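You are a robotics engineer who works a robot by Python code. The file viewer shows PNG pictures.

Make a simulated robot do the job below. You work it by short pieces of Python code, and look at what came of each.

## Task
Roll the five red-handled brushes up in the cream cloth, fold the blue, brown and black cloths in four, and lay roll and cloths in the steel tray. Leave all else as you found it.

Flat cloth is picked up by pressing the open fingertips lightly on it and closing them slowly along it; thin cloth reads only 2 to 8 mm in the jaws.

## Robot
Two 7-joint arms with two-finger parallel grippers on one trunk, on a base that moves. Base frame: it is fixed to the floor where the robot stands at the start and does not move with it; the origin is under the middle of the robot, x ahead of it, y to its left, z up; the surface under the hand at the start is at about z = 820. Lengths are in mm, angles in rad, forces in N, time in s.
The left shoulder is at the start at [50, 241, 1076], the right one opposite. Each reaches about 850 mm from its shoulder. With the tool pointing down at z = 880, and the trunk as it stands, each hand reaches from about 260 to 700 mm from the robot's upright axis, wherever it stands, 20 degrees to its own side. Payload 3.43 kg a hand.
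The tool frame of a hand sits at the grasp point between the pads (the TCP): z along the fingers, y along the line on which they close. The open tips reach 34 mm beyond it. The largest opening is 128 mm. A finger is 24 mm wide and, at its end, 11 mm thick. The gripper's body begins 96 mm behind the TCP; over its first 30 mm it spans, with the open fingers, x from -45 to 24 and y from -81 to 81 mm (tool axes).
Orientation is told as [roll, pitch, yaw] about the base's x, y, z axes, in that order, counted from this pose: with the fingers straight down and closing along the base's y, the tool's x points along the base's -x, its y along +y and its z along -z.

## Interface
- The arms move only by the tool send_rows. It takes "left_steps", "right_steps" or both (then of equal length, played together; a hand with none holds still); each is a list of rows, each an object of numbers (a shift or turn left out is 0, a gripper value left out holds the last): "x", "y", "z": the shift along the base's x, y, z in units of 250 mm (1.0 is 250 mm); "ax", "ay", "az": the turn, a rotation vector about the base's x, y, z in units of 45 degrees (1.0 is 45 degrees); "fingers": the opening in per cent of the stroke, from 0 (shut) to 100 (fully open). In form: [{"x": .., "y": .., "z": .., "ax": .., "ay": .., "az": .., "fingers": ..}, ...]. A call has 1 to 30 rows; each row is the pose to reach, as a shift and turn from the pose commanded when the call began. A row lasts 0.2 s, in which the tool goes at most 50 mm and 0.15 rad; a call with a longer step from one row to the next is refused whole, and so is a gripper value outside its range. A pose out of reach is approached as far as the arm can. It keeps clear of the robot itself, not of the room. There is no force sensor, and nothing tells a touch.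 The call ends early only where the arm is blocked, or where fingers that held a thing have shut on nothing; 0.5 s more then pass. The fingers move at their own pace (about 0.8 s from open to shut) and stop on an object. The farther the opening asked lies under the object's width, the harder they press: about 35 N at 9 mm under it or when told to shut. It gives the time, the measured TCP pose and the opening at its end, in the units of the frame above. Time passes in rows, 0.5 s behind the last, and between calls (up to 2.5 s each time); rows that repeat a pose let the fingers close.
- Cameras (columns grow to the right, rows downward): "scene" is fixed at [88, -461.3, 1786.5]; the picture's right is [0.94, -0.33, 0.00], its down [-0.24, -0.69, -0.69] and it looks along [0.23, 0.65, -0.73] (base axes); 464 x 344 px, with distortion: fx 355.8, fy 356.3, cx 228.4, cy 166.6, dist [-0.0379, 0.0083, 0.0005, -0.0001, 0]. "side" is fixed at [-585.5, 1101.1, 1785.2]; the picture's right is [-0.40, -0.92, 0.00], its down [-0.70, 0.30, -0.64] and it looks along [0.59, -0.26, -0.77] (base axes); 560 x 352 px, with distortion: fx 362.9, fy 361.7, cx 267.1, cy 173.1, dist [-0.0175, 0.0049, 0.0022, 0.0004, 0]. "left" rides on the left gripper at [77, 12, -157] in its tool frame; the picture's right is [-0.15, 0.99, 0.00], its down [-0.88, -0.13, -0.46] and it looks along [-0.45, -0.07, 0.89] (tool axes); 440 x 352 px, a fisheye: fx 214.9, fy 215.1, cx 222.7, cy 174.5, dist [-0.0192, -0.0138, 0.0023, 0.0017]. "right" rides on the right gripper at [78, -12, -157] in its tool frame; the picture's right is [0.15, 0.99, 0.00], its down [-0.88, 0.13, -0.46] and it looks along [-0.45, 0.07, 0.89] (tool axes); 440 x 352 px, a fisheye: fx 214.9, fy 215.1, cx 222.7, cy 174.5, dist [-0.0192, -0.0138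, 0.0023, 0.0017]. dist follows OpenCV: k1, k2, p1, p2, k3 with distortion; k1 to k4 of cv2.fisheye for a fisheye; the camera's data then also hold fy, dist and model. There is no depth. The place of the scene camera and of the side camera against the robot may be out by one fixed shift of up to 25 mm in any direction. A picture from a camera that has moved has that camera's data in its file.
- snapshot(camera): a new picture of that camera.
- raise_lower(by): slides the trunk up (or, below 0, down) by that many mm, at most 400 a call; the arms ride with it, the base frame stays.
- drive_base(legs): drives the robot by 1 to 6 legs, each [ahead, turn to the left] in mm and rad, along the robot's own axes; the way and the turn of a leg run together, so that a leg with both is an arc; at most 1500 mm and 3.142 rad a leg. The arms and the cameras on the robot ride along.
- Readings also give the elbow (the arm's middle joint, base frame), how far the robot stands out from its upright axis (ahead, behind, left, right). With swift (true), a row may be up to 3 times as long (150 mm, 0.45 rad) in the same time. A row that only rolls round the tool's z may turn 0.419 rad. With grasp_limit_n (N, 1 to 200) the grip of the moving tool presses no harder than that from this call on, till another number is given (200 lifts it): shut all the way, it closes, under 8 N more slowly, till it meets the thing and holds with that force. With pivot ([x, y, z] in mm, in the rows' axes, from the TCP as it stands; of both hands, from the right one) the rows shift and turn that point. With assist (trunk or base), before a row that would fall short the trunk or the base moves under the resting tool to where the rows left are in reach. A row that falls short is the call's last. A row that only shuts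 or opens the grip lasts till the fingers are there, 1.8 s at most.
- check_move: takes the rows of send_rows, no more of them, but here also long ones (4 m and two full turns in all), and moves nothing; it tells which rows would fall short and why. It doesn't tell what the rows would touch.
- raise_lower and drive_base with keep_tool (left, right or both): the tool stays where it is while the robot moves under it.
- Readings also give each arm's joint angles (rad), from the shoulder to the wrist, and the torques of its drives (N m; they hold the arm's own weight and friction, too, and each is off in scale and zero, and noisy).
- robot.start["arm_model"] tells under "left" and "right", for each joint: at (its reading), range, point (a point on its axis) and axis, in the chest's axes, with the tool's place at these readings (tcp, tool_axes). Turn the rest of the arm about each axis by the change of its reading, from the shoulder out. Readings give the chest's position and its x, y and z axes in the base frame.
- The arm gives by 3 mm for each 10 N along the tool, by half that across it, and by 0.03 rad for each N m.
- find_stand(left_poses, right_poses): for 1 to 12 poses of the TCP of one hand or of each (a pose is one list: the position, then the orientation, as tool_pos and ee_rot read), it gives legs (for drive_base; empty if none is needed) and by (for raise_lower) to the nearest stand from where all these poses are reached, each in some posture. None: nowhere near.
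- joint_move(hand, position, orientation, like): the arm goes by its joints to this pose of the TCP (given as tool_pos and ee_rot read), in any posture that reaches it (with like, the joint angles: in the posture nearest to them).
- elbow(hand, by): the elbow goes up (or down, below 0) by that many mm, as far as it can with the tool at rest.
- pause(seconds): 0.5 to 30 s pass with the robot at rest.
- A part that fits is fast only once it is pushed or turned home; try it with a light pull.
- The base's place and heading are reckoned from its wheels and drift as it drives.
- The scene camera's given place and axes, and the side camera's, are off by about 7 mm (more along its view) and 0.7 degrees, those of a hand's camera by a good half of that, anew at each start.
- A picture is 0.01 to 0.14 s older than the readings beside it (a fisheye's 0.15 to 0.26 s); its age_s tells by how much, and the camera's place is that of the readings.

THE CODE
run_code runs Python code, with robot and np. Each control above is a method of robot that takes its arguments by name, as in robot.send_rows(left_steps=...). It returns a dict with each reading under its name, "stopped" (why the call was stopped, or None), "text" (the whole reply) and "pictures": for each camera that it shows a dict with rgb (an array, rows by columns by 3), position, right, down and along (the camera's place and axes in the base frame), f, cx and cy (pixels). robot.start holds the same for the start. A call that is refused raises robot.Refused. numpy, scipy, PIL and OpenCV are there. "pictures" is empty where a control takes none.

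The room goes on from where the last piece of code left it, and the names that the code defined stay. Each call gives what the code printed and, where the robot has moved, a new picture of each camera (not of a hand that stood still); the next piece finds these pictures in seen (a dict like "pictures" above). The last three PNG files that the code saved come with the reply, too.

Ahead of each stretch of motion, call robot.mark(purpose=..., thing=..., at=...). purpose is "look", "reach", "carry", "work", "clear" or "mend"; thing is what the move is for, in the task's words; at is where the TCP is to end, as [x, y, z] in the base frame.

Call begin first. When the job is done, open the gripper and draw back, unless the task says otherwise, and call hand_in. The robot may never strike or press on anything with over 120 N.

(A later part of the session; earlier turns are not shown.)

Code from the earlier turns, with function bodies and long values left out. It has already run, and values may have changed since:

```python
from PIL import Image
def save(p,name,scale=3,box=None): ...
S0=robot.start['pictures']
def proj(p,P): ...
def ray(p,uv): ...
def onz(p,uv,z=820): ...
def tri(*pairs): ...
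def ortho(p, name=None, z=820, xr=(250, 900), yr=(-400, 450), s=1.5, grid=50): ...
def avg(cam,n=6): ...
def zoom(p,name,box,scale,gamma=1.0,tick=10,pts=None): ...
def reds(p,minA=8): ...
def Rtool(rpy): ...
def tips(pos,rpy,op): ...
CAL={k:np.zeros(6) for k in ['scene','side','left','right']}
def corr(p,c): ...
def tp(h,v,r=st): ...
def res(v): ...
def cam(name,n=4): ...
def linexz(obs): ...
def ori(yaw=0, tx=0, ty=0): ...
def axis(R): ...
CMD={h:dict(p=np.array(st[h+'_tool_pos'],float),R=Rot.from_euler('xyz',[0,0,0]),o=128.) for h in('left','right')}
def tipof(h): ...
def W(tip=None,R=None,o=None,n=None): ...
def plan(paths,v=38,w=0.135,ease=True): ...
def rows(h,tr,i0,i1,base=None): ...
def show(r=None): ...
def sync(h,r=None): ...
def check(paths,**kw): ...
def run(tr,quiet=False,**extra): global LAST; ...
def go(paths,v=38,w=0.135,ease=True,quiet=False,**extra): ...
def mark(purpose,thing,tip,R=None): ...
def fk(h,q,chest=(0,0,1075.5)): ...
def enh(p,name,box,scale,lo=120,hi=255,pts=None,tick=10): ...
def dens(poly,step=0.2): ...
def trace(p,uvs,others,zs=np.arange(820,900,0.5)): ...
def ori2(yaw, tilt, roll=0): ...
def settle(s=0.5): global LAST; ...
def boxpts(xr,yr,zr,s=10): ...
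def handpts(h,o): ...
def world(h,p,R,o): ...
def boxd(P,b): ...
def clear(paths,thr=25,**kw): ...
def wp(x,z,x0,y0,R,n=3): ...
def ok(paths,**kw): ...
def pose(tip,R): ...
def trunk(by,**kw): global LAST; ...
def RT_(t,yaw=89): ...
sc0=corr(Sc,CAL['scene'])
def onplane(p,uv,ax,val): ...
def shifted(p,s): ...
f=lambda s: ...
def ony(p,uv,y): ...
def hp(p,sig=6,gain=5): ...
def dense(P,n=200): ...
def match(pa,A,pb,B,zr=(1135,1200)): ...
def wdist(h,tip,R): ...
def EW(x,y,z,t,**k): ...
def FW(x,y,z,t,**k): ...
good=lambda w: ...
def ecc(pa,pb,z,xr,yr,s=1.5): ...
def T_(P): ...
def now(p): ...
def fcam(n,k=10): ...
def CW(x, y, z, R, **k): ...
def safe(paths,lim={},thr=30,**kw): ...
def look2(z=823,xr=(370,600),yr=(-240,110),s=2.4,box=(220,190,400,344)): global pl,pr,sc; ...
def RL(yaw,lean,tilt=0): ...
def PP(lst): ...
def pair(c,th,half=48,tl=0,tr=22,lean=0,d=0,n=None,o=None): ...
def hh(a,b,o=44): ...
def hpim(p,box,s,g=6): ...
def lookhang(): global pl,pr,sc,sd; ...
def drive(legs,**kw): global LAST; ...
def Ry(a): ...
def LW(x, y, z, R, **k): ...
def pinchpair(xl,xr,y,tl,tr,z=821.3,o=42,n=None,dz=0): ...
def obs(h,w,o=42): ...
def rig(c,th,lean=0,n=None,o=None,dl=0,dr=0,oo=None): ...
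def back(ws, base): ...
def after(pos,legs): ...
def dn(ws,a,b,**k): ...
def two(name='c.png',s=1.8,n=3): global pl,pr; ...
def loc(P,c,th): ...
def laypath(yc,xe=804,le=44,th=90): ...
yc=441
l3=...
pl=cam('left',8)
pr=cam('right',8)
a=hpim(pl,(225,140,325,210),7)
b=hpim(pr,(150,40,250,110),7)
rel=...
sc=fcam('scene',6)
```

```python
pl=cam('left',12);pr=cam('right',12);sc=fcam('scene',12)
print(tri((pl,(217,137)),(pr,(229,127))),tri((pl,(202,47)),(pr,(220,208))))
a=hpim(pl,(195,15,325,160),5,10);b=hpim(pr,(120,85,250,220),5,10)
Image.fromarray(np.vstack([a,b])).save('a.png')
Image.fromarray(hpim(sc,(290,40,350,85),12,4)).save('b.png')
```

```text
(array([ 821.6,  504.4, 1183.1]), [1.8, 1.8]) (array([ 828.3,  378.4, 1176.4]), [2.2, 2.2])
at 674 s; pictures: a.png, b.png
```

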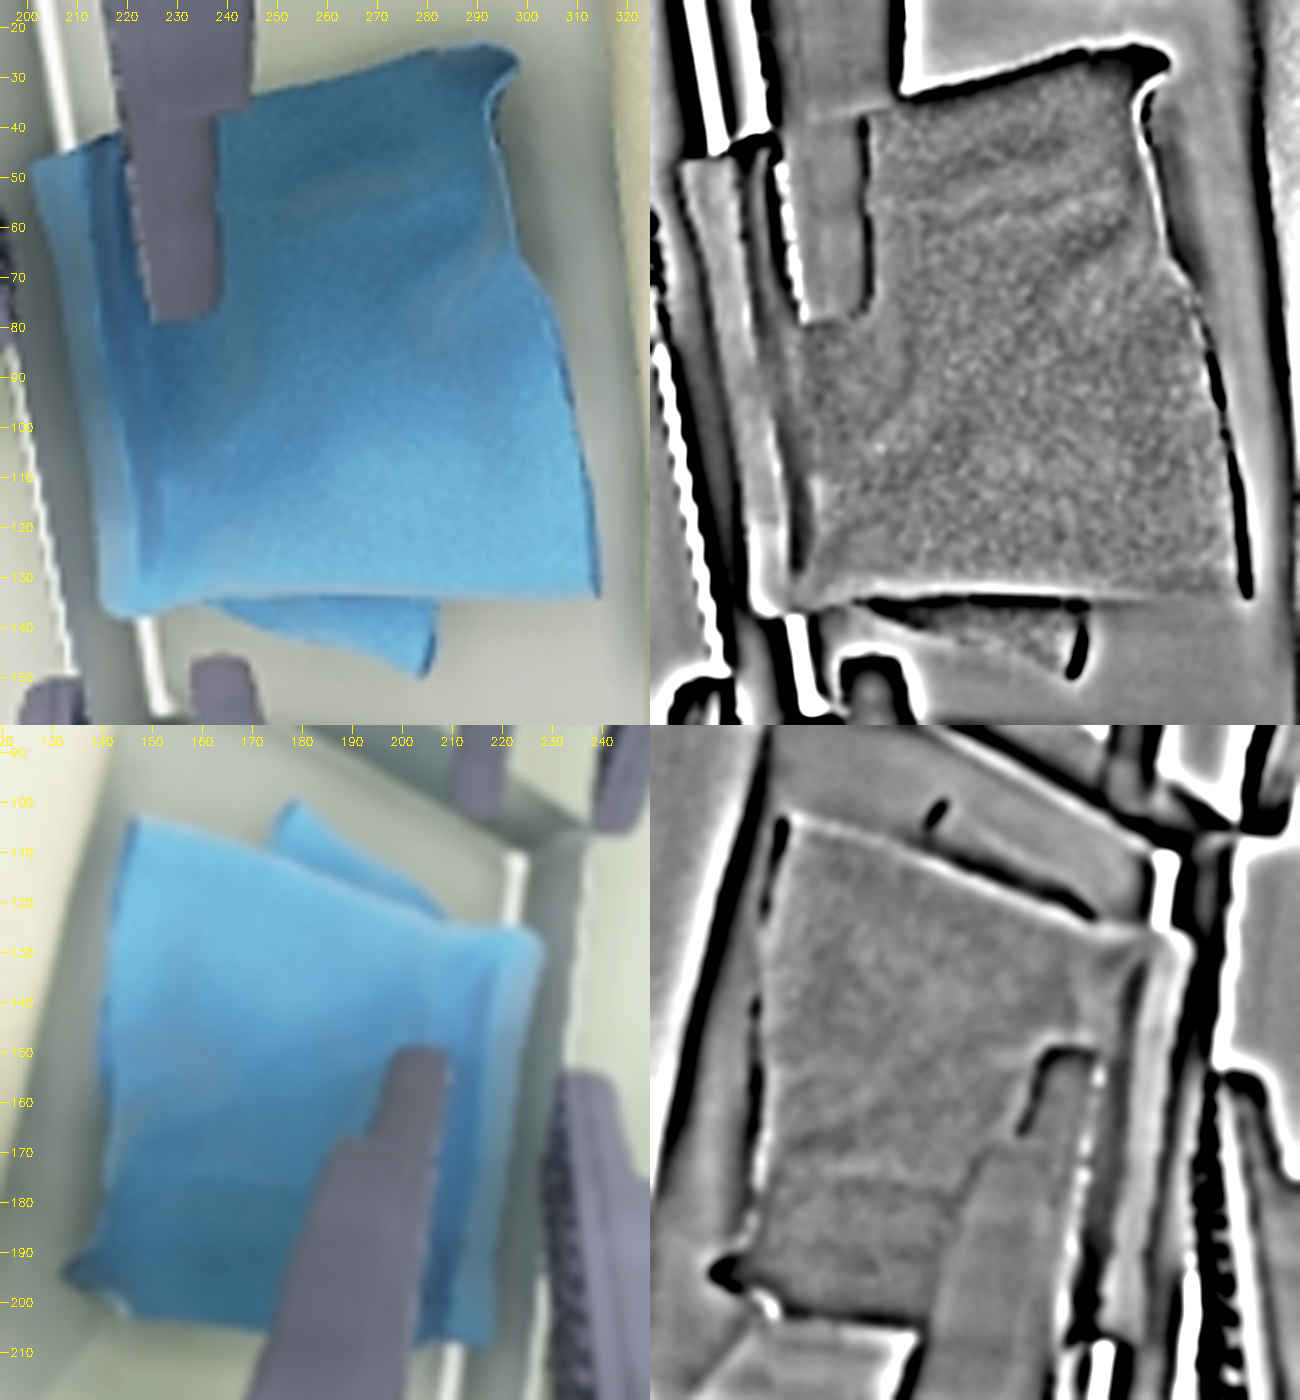

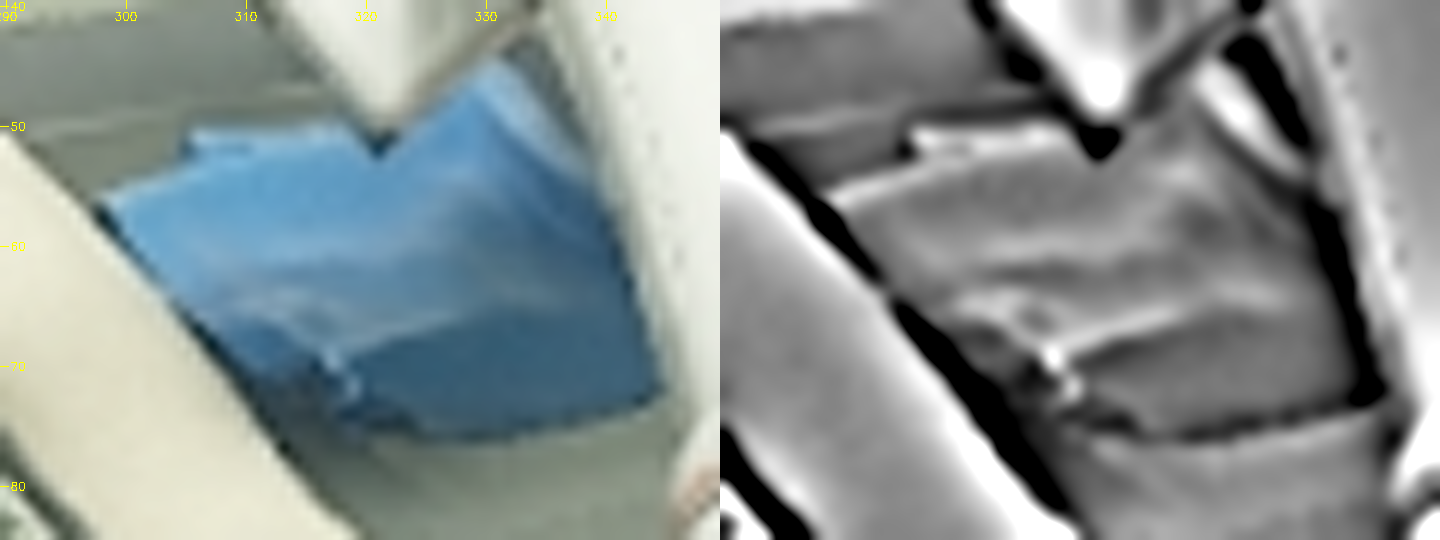

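```python
def RS(yaw,tilt,lean): return Ry(-lean)*ori2(yaw,tilt)
def LP(x,y,z,R,oo=0,**k):
    # waypoint by the lowest fingertip corner
    C=np.array([[sx*12,sy*(oo/2+11),0] for sx in(-1,1) for sy in(-1,1)],float);C=R.apply(C)
    w=np.exp(-(C[:,2]-C[:,2].min())/0.7);c=(C*w[:,None]).sum(0)/w.sum();c[2]=C[:,2].min()
    return W(np.array([x,y,z])-c,R,**k)
Rs=RS(90,-20,27)
Rr=CMD['right']['R']
pa={'left':[W((760,512,1215),RS(90,-10,33),o=0,n=3),LP(754,513,1162,Rs,n=3),LP(753,513,1144.6,Rs,n=3)],
    'right':[W((700,340,1275),Rr,o=30),W((670,300,1285),Rr),W()]}
st={'left':[LP(716,509,1144.6,Rs,n=8)]}
print(wdist('left',pa['left'][-1]['tip'],Rs))
safe(pa,lim={'floor':-1,'shelf':-1,'roll':5},thr=25)
mark('reach','blue cloth',pa['left'][-1]['tip'],Rs)
go(pa)
two()
Image.fromarray(np.hstack([ortho(p,None,1148,(640,860),(330,580),2.6,25) for p in (pl,pr)])).save('b.png')
```

```text
599.0
clearance {'hands': (49.3, 0), 'left-shelf': (0.0, 8), 'left-tl': (20.4, 5), 'left-floor': (0.0, 8)} of 9
9 rows: every row is in reach
left tip [ 761.5  524.5 1154.6] err [0.5 0.3 1.3] [-0.  -0.1 -0. ] open 0.0 elb [352.0, 407.0, 1321.0] q [ 1.9   0.14 -1.84  0.52 -1.57  1.28 -1.49] tau [18.4  0.6  2.7 -1.9 -0.2 -0.3  0.1]
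right tip [ 669.7  300.1 1285.1] err [-0.3  0.1 -0. ] [ 0.1 -0.1 -0.1] open 30.2 elb [547.0, -173.0, 1371.0] q [ 2.09  0.41 -1.55  1.59 -1.7   1.04 -0.09] tau [13.9  0.3  6.5 -3.1 -0.4 -0.6 -0. ]
t 676.3 chest [134.1, 30.7, 1226.0] stopped None
at 676 s; pictures: scene, right, left, side, c.png, b.png
```

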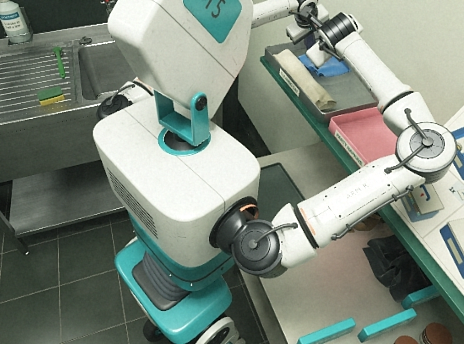

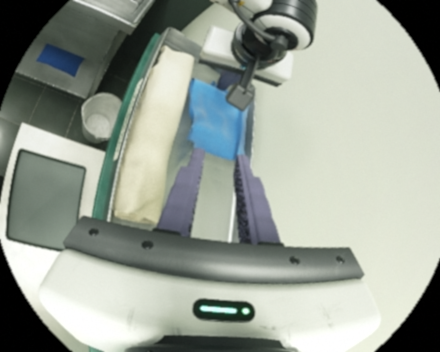

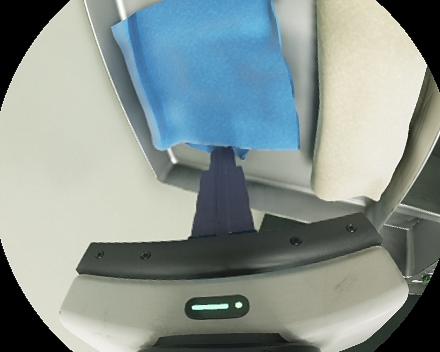

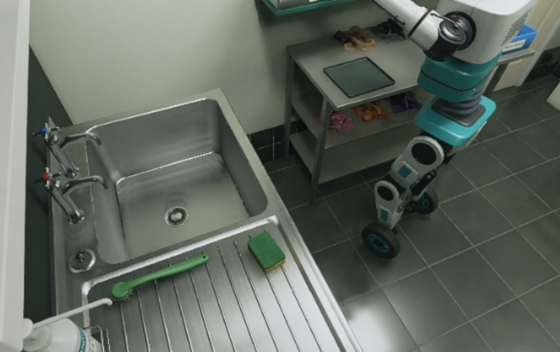

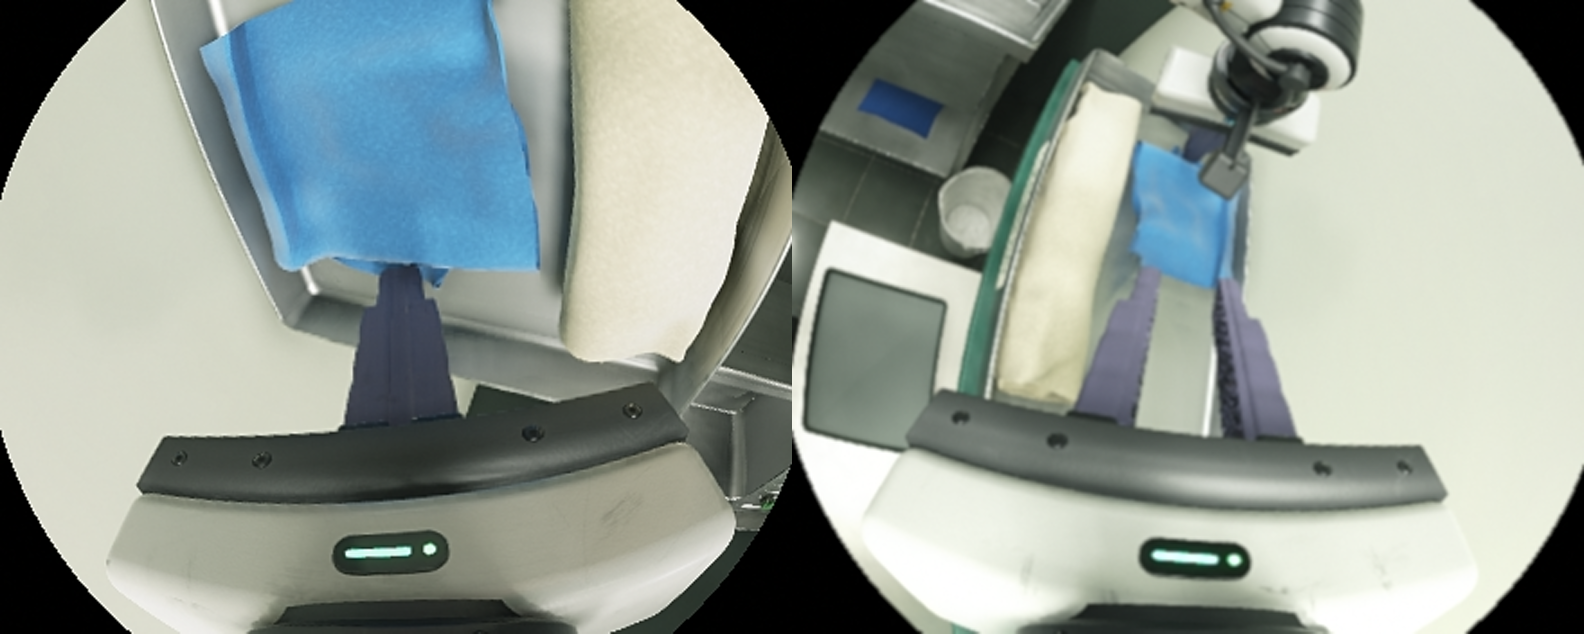

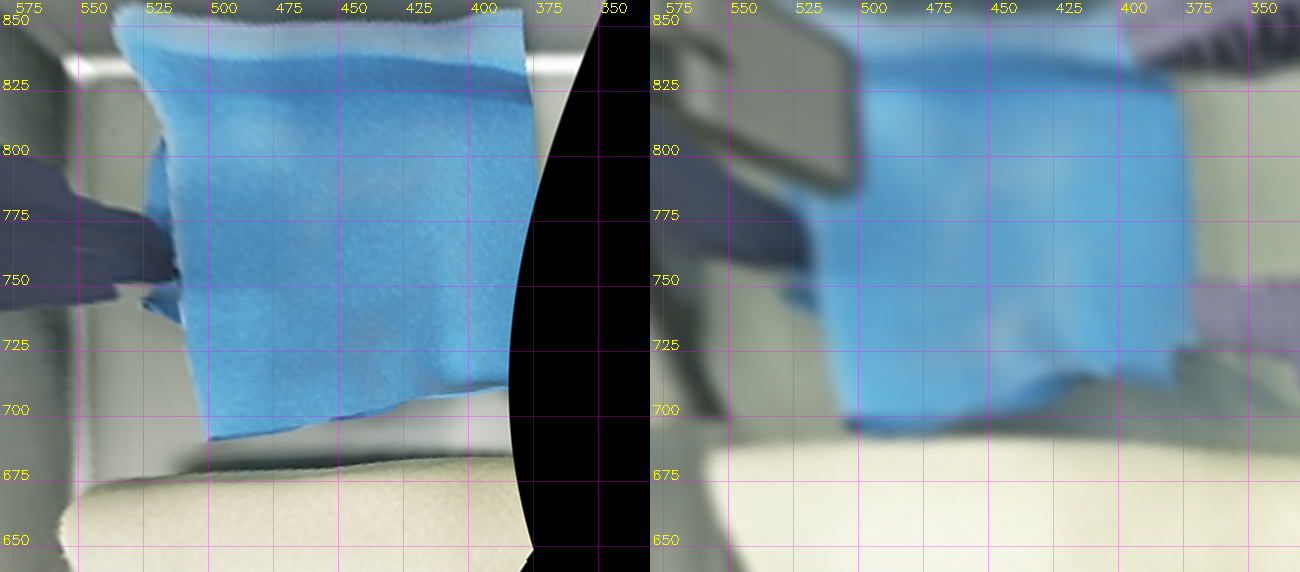

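```python
mark('work','blue cloth',st['left'][-1]['tip'],Rs)
st={'left':[LP(718,510,1144.6,Rs,n=8),LP(716,512,1175,Rs,n=3)]}
safe(st,lim={'floor':-1,'shelf':-1,'roll':5},thr=25)
go(st)
two()
Image.fromarray(np.hstack([ortho(p,None,1150,(640,860),(330,580),2.6,25) for p in (pl,pr)])).save('b.png')
sc=fcam('scene',6)
zoom(sc,'a.png',(270,20,380,110),9,0.8,20)
```

```text
clearance {'hands': (54.2, 3), 'left-shelf': (0.0, 0), 'left-tl': (20.7, 0), 'left-floor': (0.0, 0), 'left-roll': (11.8, 7)} of 11
11 rows: every row is in reach
left tip [ 724.   522.6 1183. ] err [ 0.1 -0.5 -0.6] [-0.2  0.  -0.1] open 0.0 elb [315.0, 447.0, 1348.0] q [ 2.    0.31 -1.84  0.84 -1.58  1.34 -1.36] tau [19.1 -0.   4.4 -2.2 -0.5 -0.5  0.1]
right tip [ 669.8  300.3 1285. ] err [-0.2  0.3 -0.1] [ 0.1 -0.1 -0.1] open 30.2 elb [547.0, -173.0, 1371.0] q [ 2.09  0.41 -1.55  1.59 -1.7   1.04 -0.09] tau [14.   0.7  6.6 -2.9 -0.4 -0.6  0. ]
t 678.8 chest [134.3, 30.8, 1225.9] stopped None
at 679 s; pictures: scene, left, side, c.png, b.png, a.png
```

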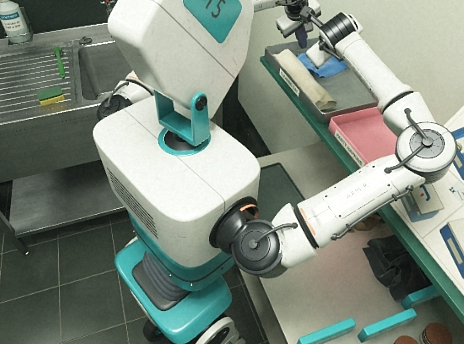

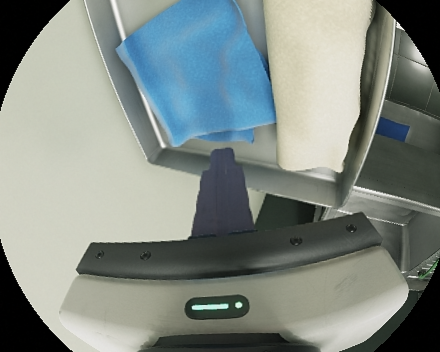

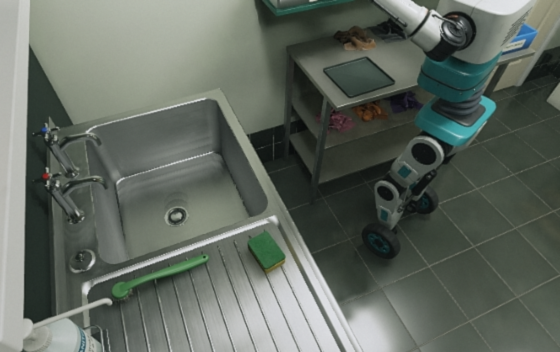

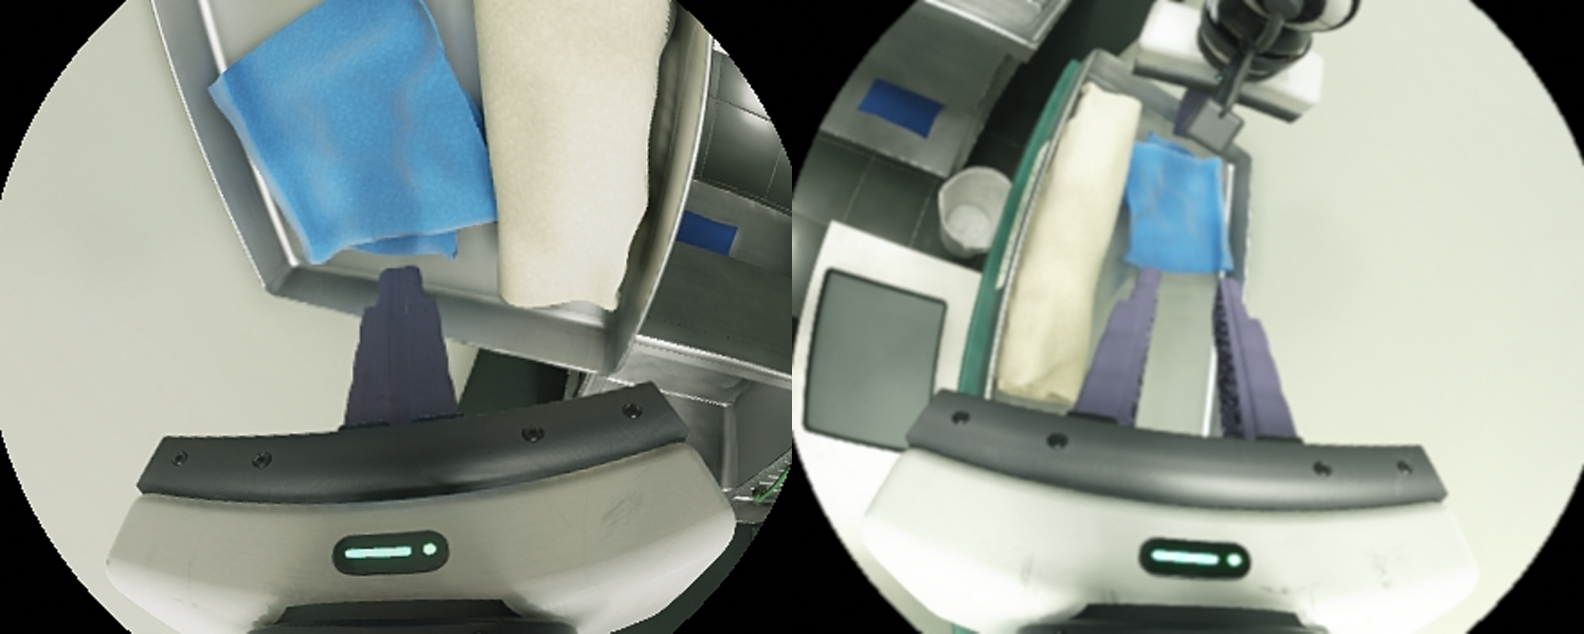

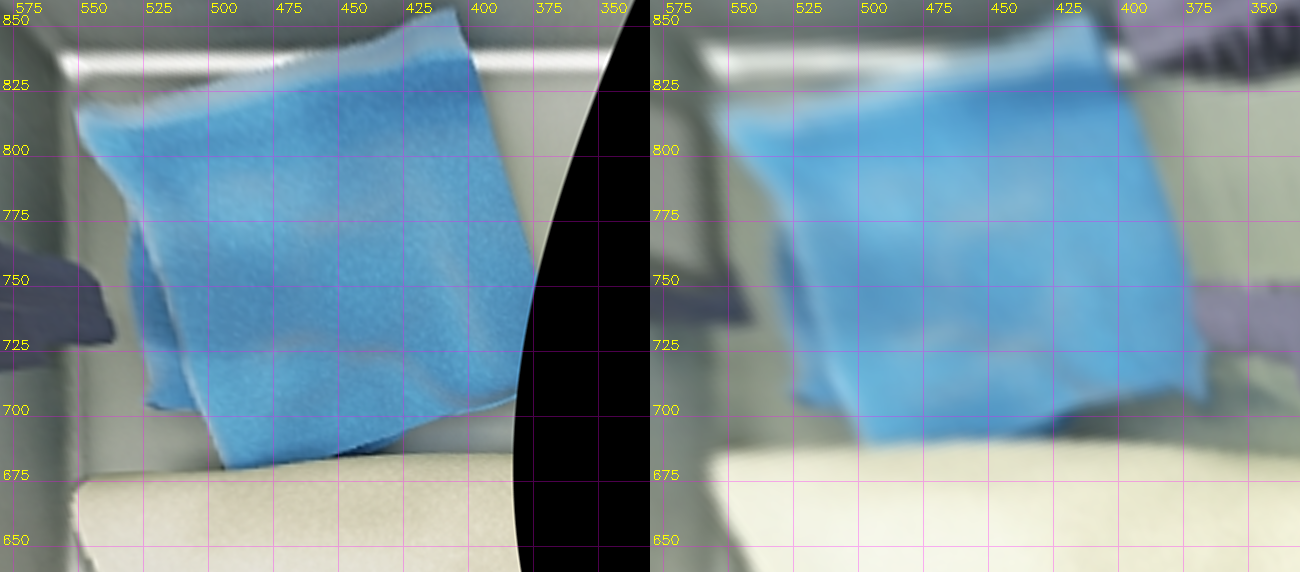

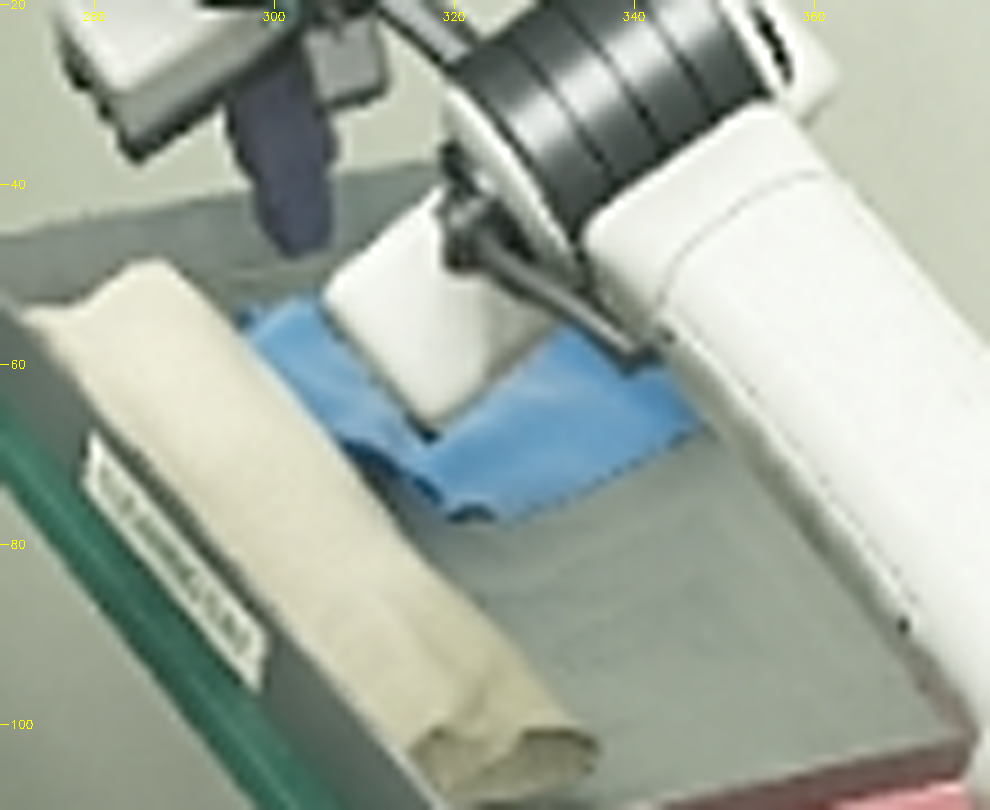

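```python
print(tri((pl,(175,146)),(pr,(238,87))),tri((pl,(116,50)),(pr,(245,151))))
pl=cam('left',10);pr=cam('right',10)
a=hpim(pl,(105,0,295,160),4,8);b=hpim(pr,(170,60,265,165),8,8)
Image.fromarray(np.vstack([a,b])).save('a.png')
sc=fcam('scene',6)
a=zoom(sc,None,(360,80,464,260),4,1,20);b=zoom(REFSC if 'REFSC' in globals() else now(corr(S0['scene'],CAL['scene'])) if isinstance(S0,dict) and 'scene' in S0 else sc0,None,(360,80,464,260),4,1,20)
Image.fromarray(np.hstack([a,b])).save('b.png')
```

```text
(array([ 792. ,  529.2, 1172.4]), [2.1, 2.1]) (array([ 856.4,  408.1, 1150.1]), [0.4, 0.4])
at 679 s; pictures: a.png, b.png
```

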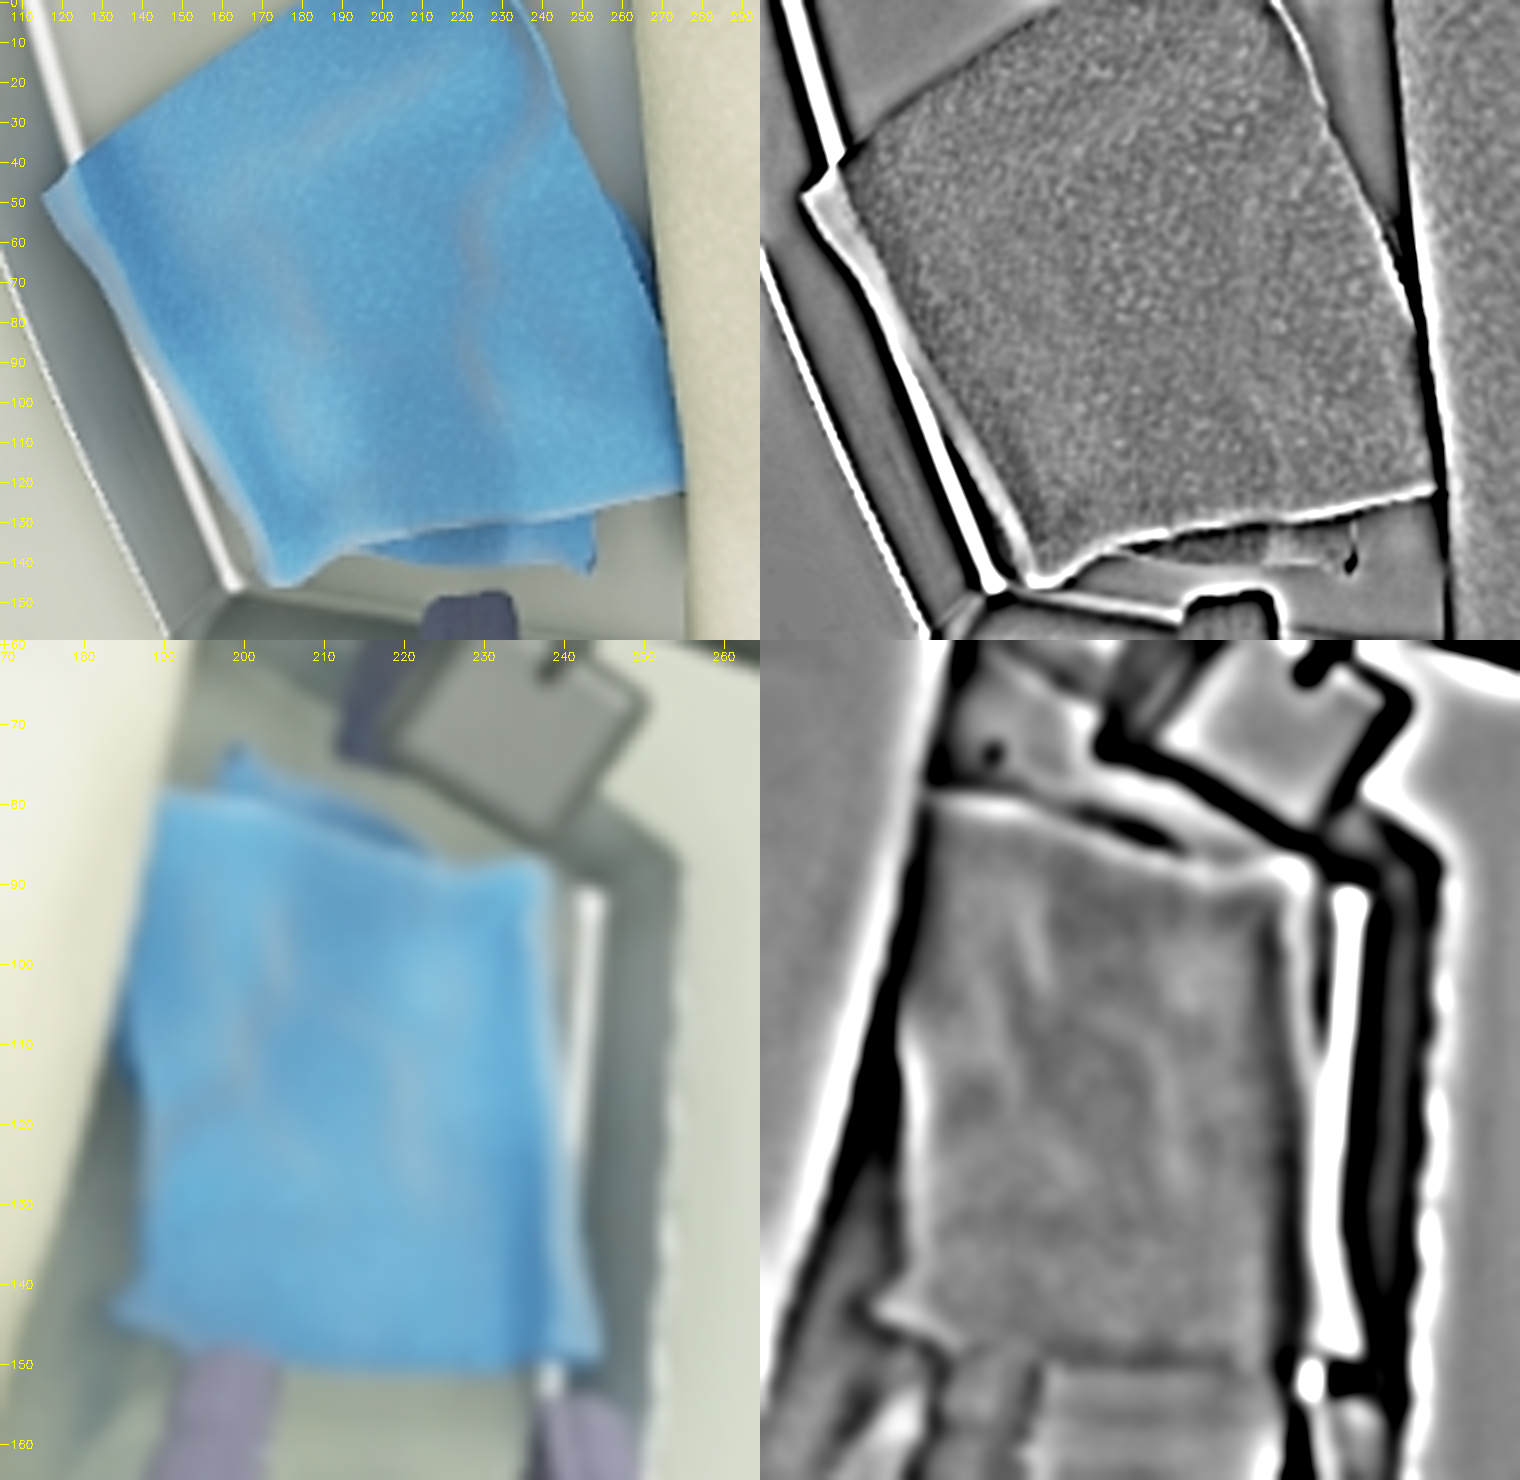

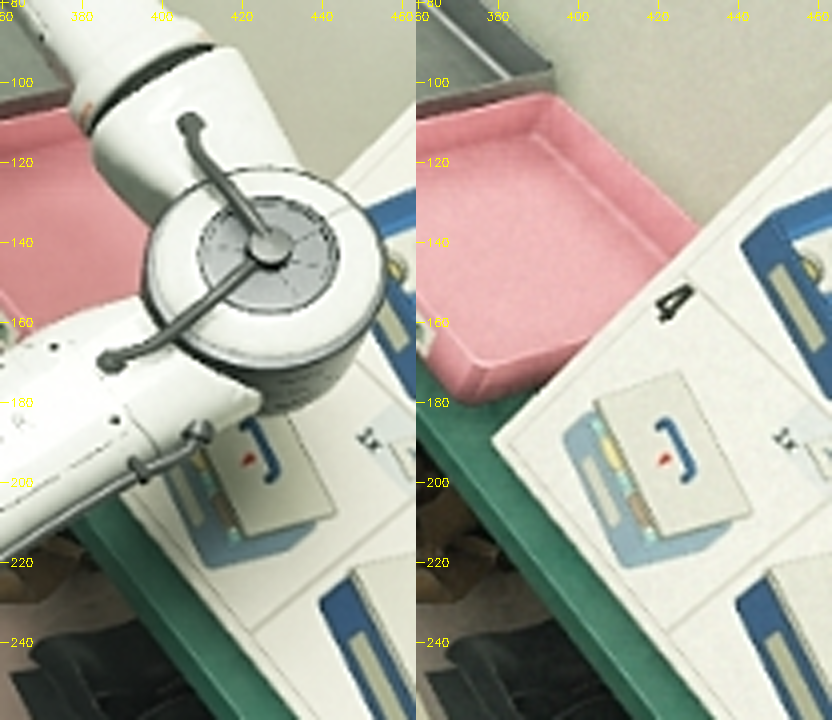

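```python
R14=ori2(14,-47);R4=ori2(3,-47);R8=ori2(7,-47)
pa={'left':[W((735,495,1235),RS(55,-25,25),o=50),LW(785,462,1200,R14,o=90),LW(795,462,1166,R14,n=2),LW(795,462,1148.5,R14,n=3)],
    'right':[W((640,235,1290),Rr,o=30),W(),W(),W()]}
st={'left':[LW(785,461,1148.5,R4,n=6),LW(789,461,1180,R8,n=2),LW(802,462,1176,R8,n=2),LW(803,462,1148,R8,n=3),W(n=2),LW(775,455,1205,R8,n=3)]}
print(wdist('left',pa['left'][-1]['tip'],R14))
safe(pa,lim={'floor':-1,'shelf':-1,'roll':5,'tb':5},thr=25)
mark('work','blue cloth',pa['left'][-1]['tip'],R14)
go(pa)
two()
Image.fromarray(np.hstack([ortho(p,None,1150,(640,860),(330,580),2.6,25) for p in (pl,pr)])).save('b.png')
clear(st);check(st)
```

```text
554.0
clearance {'hands': (72.7, 0), 'left-shelf': (3.5, 15), 'left-wall': (20.6, 15), 'left-tb': (13.6, 15), 'left-tl': (24.7, 0), 'left-floor': (3.5, 15), 'left-roll': (24.6, 15)} of 16
16 rows: every row is in reach
left tip [ 803.3  463.7 1157.9] err [ 0.4 -0.4  0.5] [ 0.1 -0.1  0.2] open 90.0 elb [316.0, 464.0, 1319.0] q [ 1.9   0.36 -1.83  1.   -1.67  0.91 -2.53] tau [17.9  0.1  4.9 -1.9 -0.2 -0.4  0.1]
right tip [ 640.1  235.1 1290. ] err [ 0.1  0.1 -0.1] [ 0.1 -0.1 -0.1] open 30.2 elb [541.0, -235.0, 1370.0] q [ 2.13  0.6  -1.51  1.85 -1.67  1.1  -0.03] tau [12.2 -0.1  6.2 -3.3 -0.5 -0.6  0. ]
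t 682.3 chest [134.2, 30.8, 1226.3] stopped None
clearance {'hands': (111.4, 17), 'left-shelf': (3.0, 12), 'left-wall': (18.9, 12), 'left-tb': (11.9, 12), 'left-floor': (3.0, 12), 'left-roll': (24.1, 14)} of 18
18 rows: every row is in reach
at 682 s; pictures: scene, right, left, side, c.png, b.png
```

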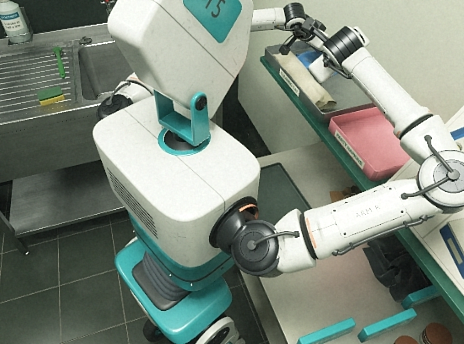

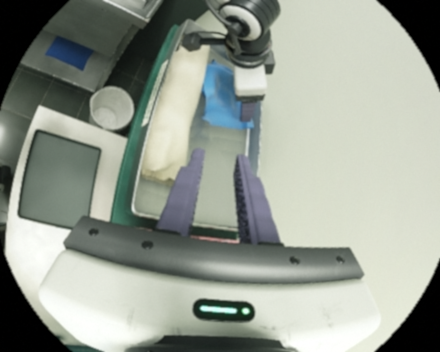

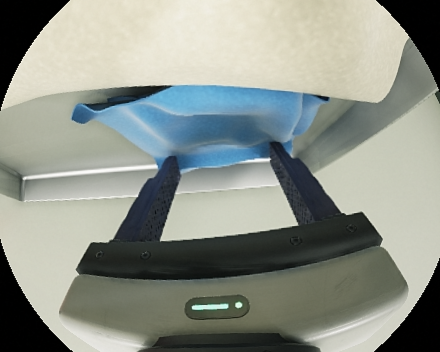

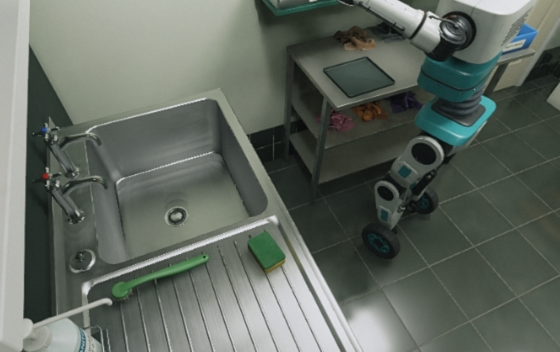

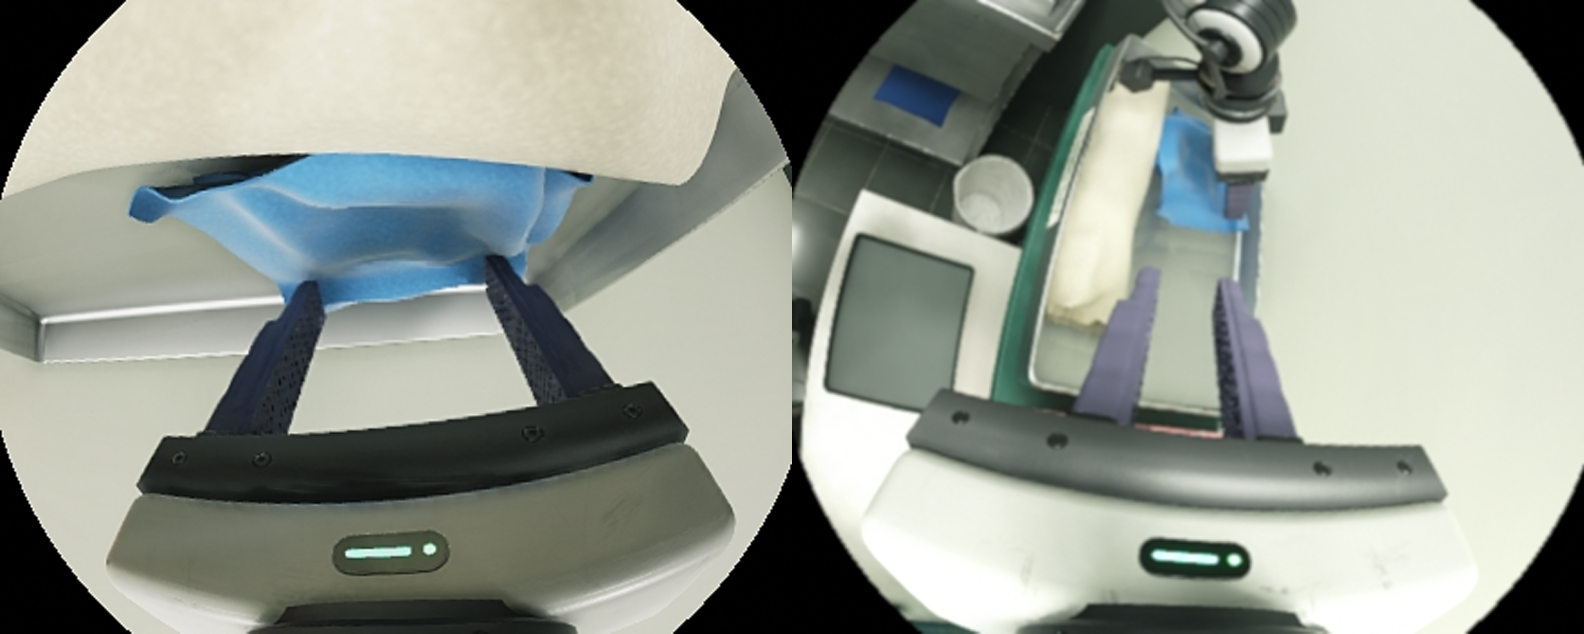

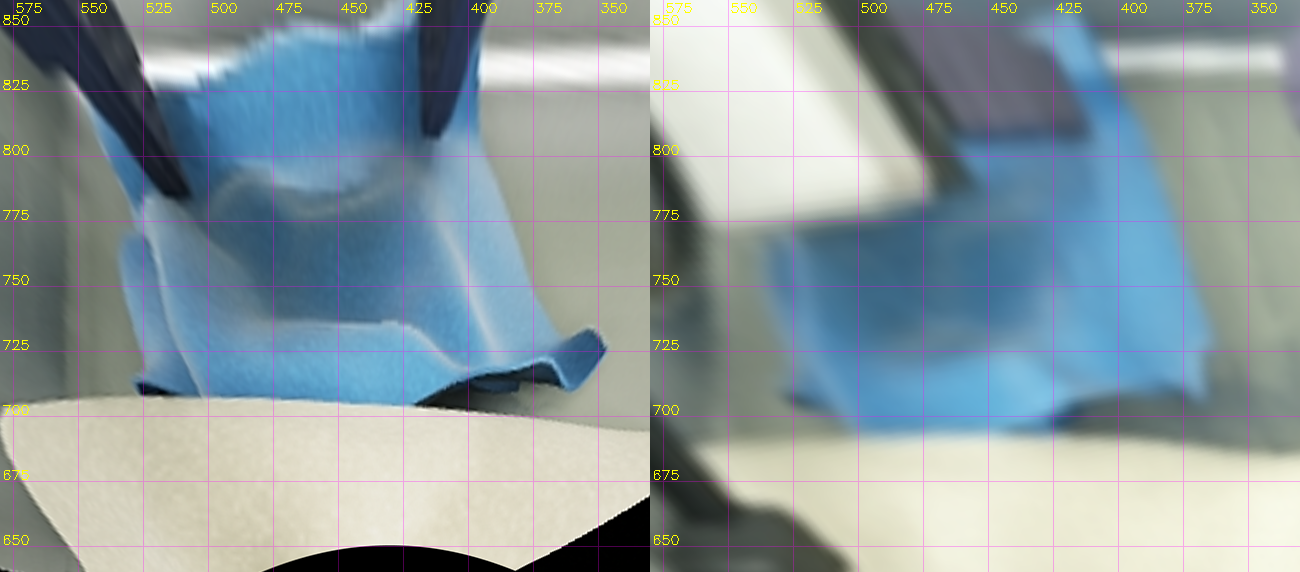

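```python
st={'left':[LW(795,461,1148.5,R4,n=6),LW(797,461,1182,R4,n=2),LW(812,461,1178,R4,n=2),LW(812,461,1148,R4,n=3),W(n=2),LW(795,458,1185,R4,n=2),LW(740,450,1235,ori2(3,-30),o=70,n=4)]}
safe(st,lim={'floor':-1,'shelf':-1,'roll':5,'tb':5},thr=25)
go(st)
two()
Image.fromarray(np.hstack([ortho(p,None,1152,(640,860),(330,580),2.6,25) for p in (pl,pr)])).save('b.png')
sc=fcam('scene',6)
zoom(sc,'a.png',(270,20,380,110),9,0.8,20)
```

```text
clearance {'hands': (116.2, 0), 'left-shelf': (3.0, 12), 'left-wall': (13.7, 9), 'left-tb': (6.7, 11), 'left-floor': (3.0, 12), 'left-roll': (24.1, 14)} of 21
21 rows: left hand would fall short: row 20, 21 (row 20: joint 7 at its end (1 is at the shoulder); short by 15.0 mm and 0.07 rad; another posture of the arm reaches the last pose; with assist the robot looks for a place from which the rows are in reach)
Traceback (most recent call last):
  File "code241", line 2, in <module>
    safe(st,lim={'floor':-1,'shelf':-1,'roll':5,'tb':5},thr=25)
    ~~~~^^^^^^^^^^^^^^^^^^^^^^^^^^^^^^^^^^^^^^^^^^^^^^^^^^^^^^^
  File "code147", line 14, in safe
    ok(paths,**kw)
    ~~^^^^^^^^^^^^
  File "code53", line 3, in ok
    r=check(paths,**kw);assert r.get('every row is in reach') is not None or 'every row is in reach' in r['text']
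                               ^^^^^^^^^^^^^^^^^^^^^^^^^^^^^^^^^^^^^^^^^^^^^^^^^^^^^^^^^^^^^^^^^^^^^^^^^^^^^^^^^^
AssertionError
at 682 s; pictures: scene, side
```

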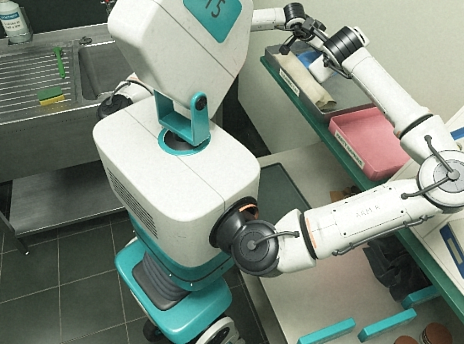

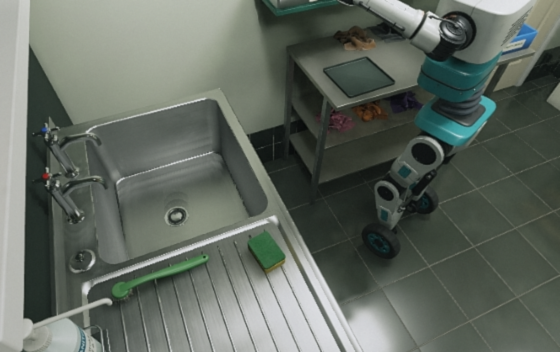

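```python
st['left'][-1]=LW(740,450,1240,ori2(22,-32),o=70,n=4)
safe(st,lim={'floor':-1,'shelf':-1,'roll':5,'tb':5},thr=25)
go(st)
two()
Image.fromarray(np.hstack([ortho(p,None,1152,(640,860),(330,580),2.6,25) for p in (pl,pr)])).save('b.png')
sc=fcam('scene',6)
zoom(sc,'a.png',(270,20,380,110),9,0.8,20)
```

```text
clearance {'hands': (108.3, 19), 'left-shelf': (3.0, 12), 'left-wall': (13.7, 9), 'left-tb': (6.7, 11), 'left-floor': (3.0, 12), 'left-roll': (24.1, 14)} of 21
21 rows: every row is in reach
left tip [ 749.1  454.  1245.9] err [-0.4  0.1 -0.5] [ 0.1 -0.2  0.1] open 70.1 elb [334.0, 398.0, 1369.0] q [ 2.06  0.13 -1.78  0.57 -1.42  1.4  -2.72] tau [19.1  0.6  3.1 -2.1 -0.3 -0.6  0.1]
right tip [ 640.1  235.3 1290. ] err [ 0.1  0.3 -0.1] [ 0.1 -0.1 -0.1] open 30.2 elb [541.0, -235.0, 1370.0] q [ 2.14  0.6  -1.51  1.84 -1.67  1.1  -0.03] tau [12.1  0.2  6.3 -3.2 -0.5 -0.6 -0. ]
t 687.0 chest [134.2, 31.0, 1225.7] stopped None
at 687 s; pictures: scene, left, side, c.png, b.png, a.png
```

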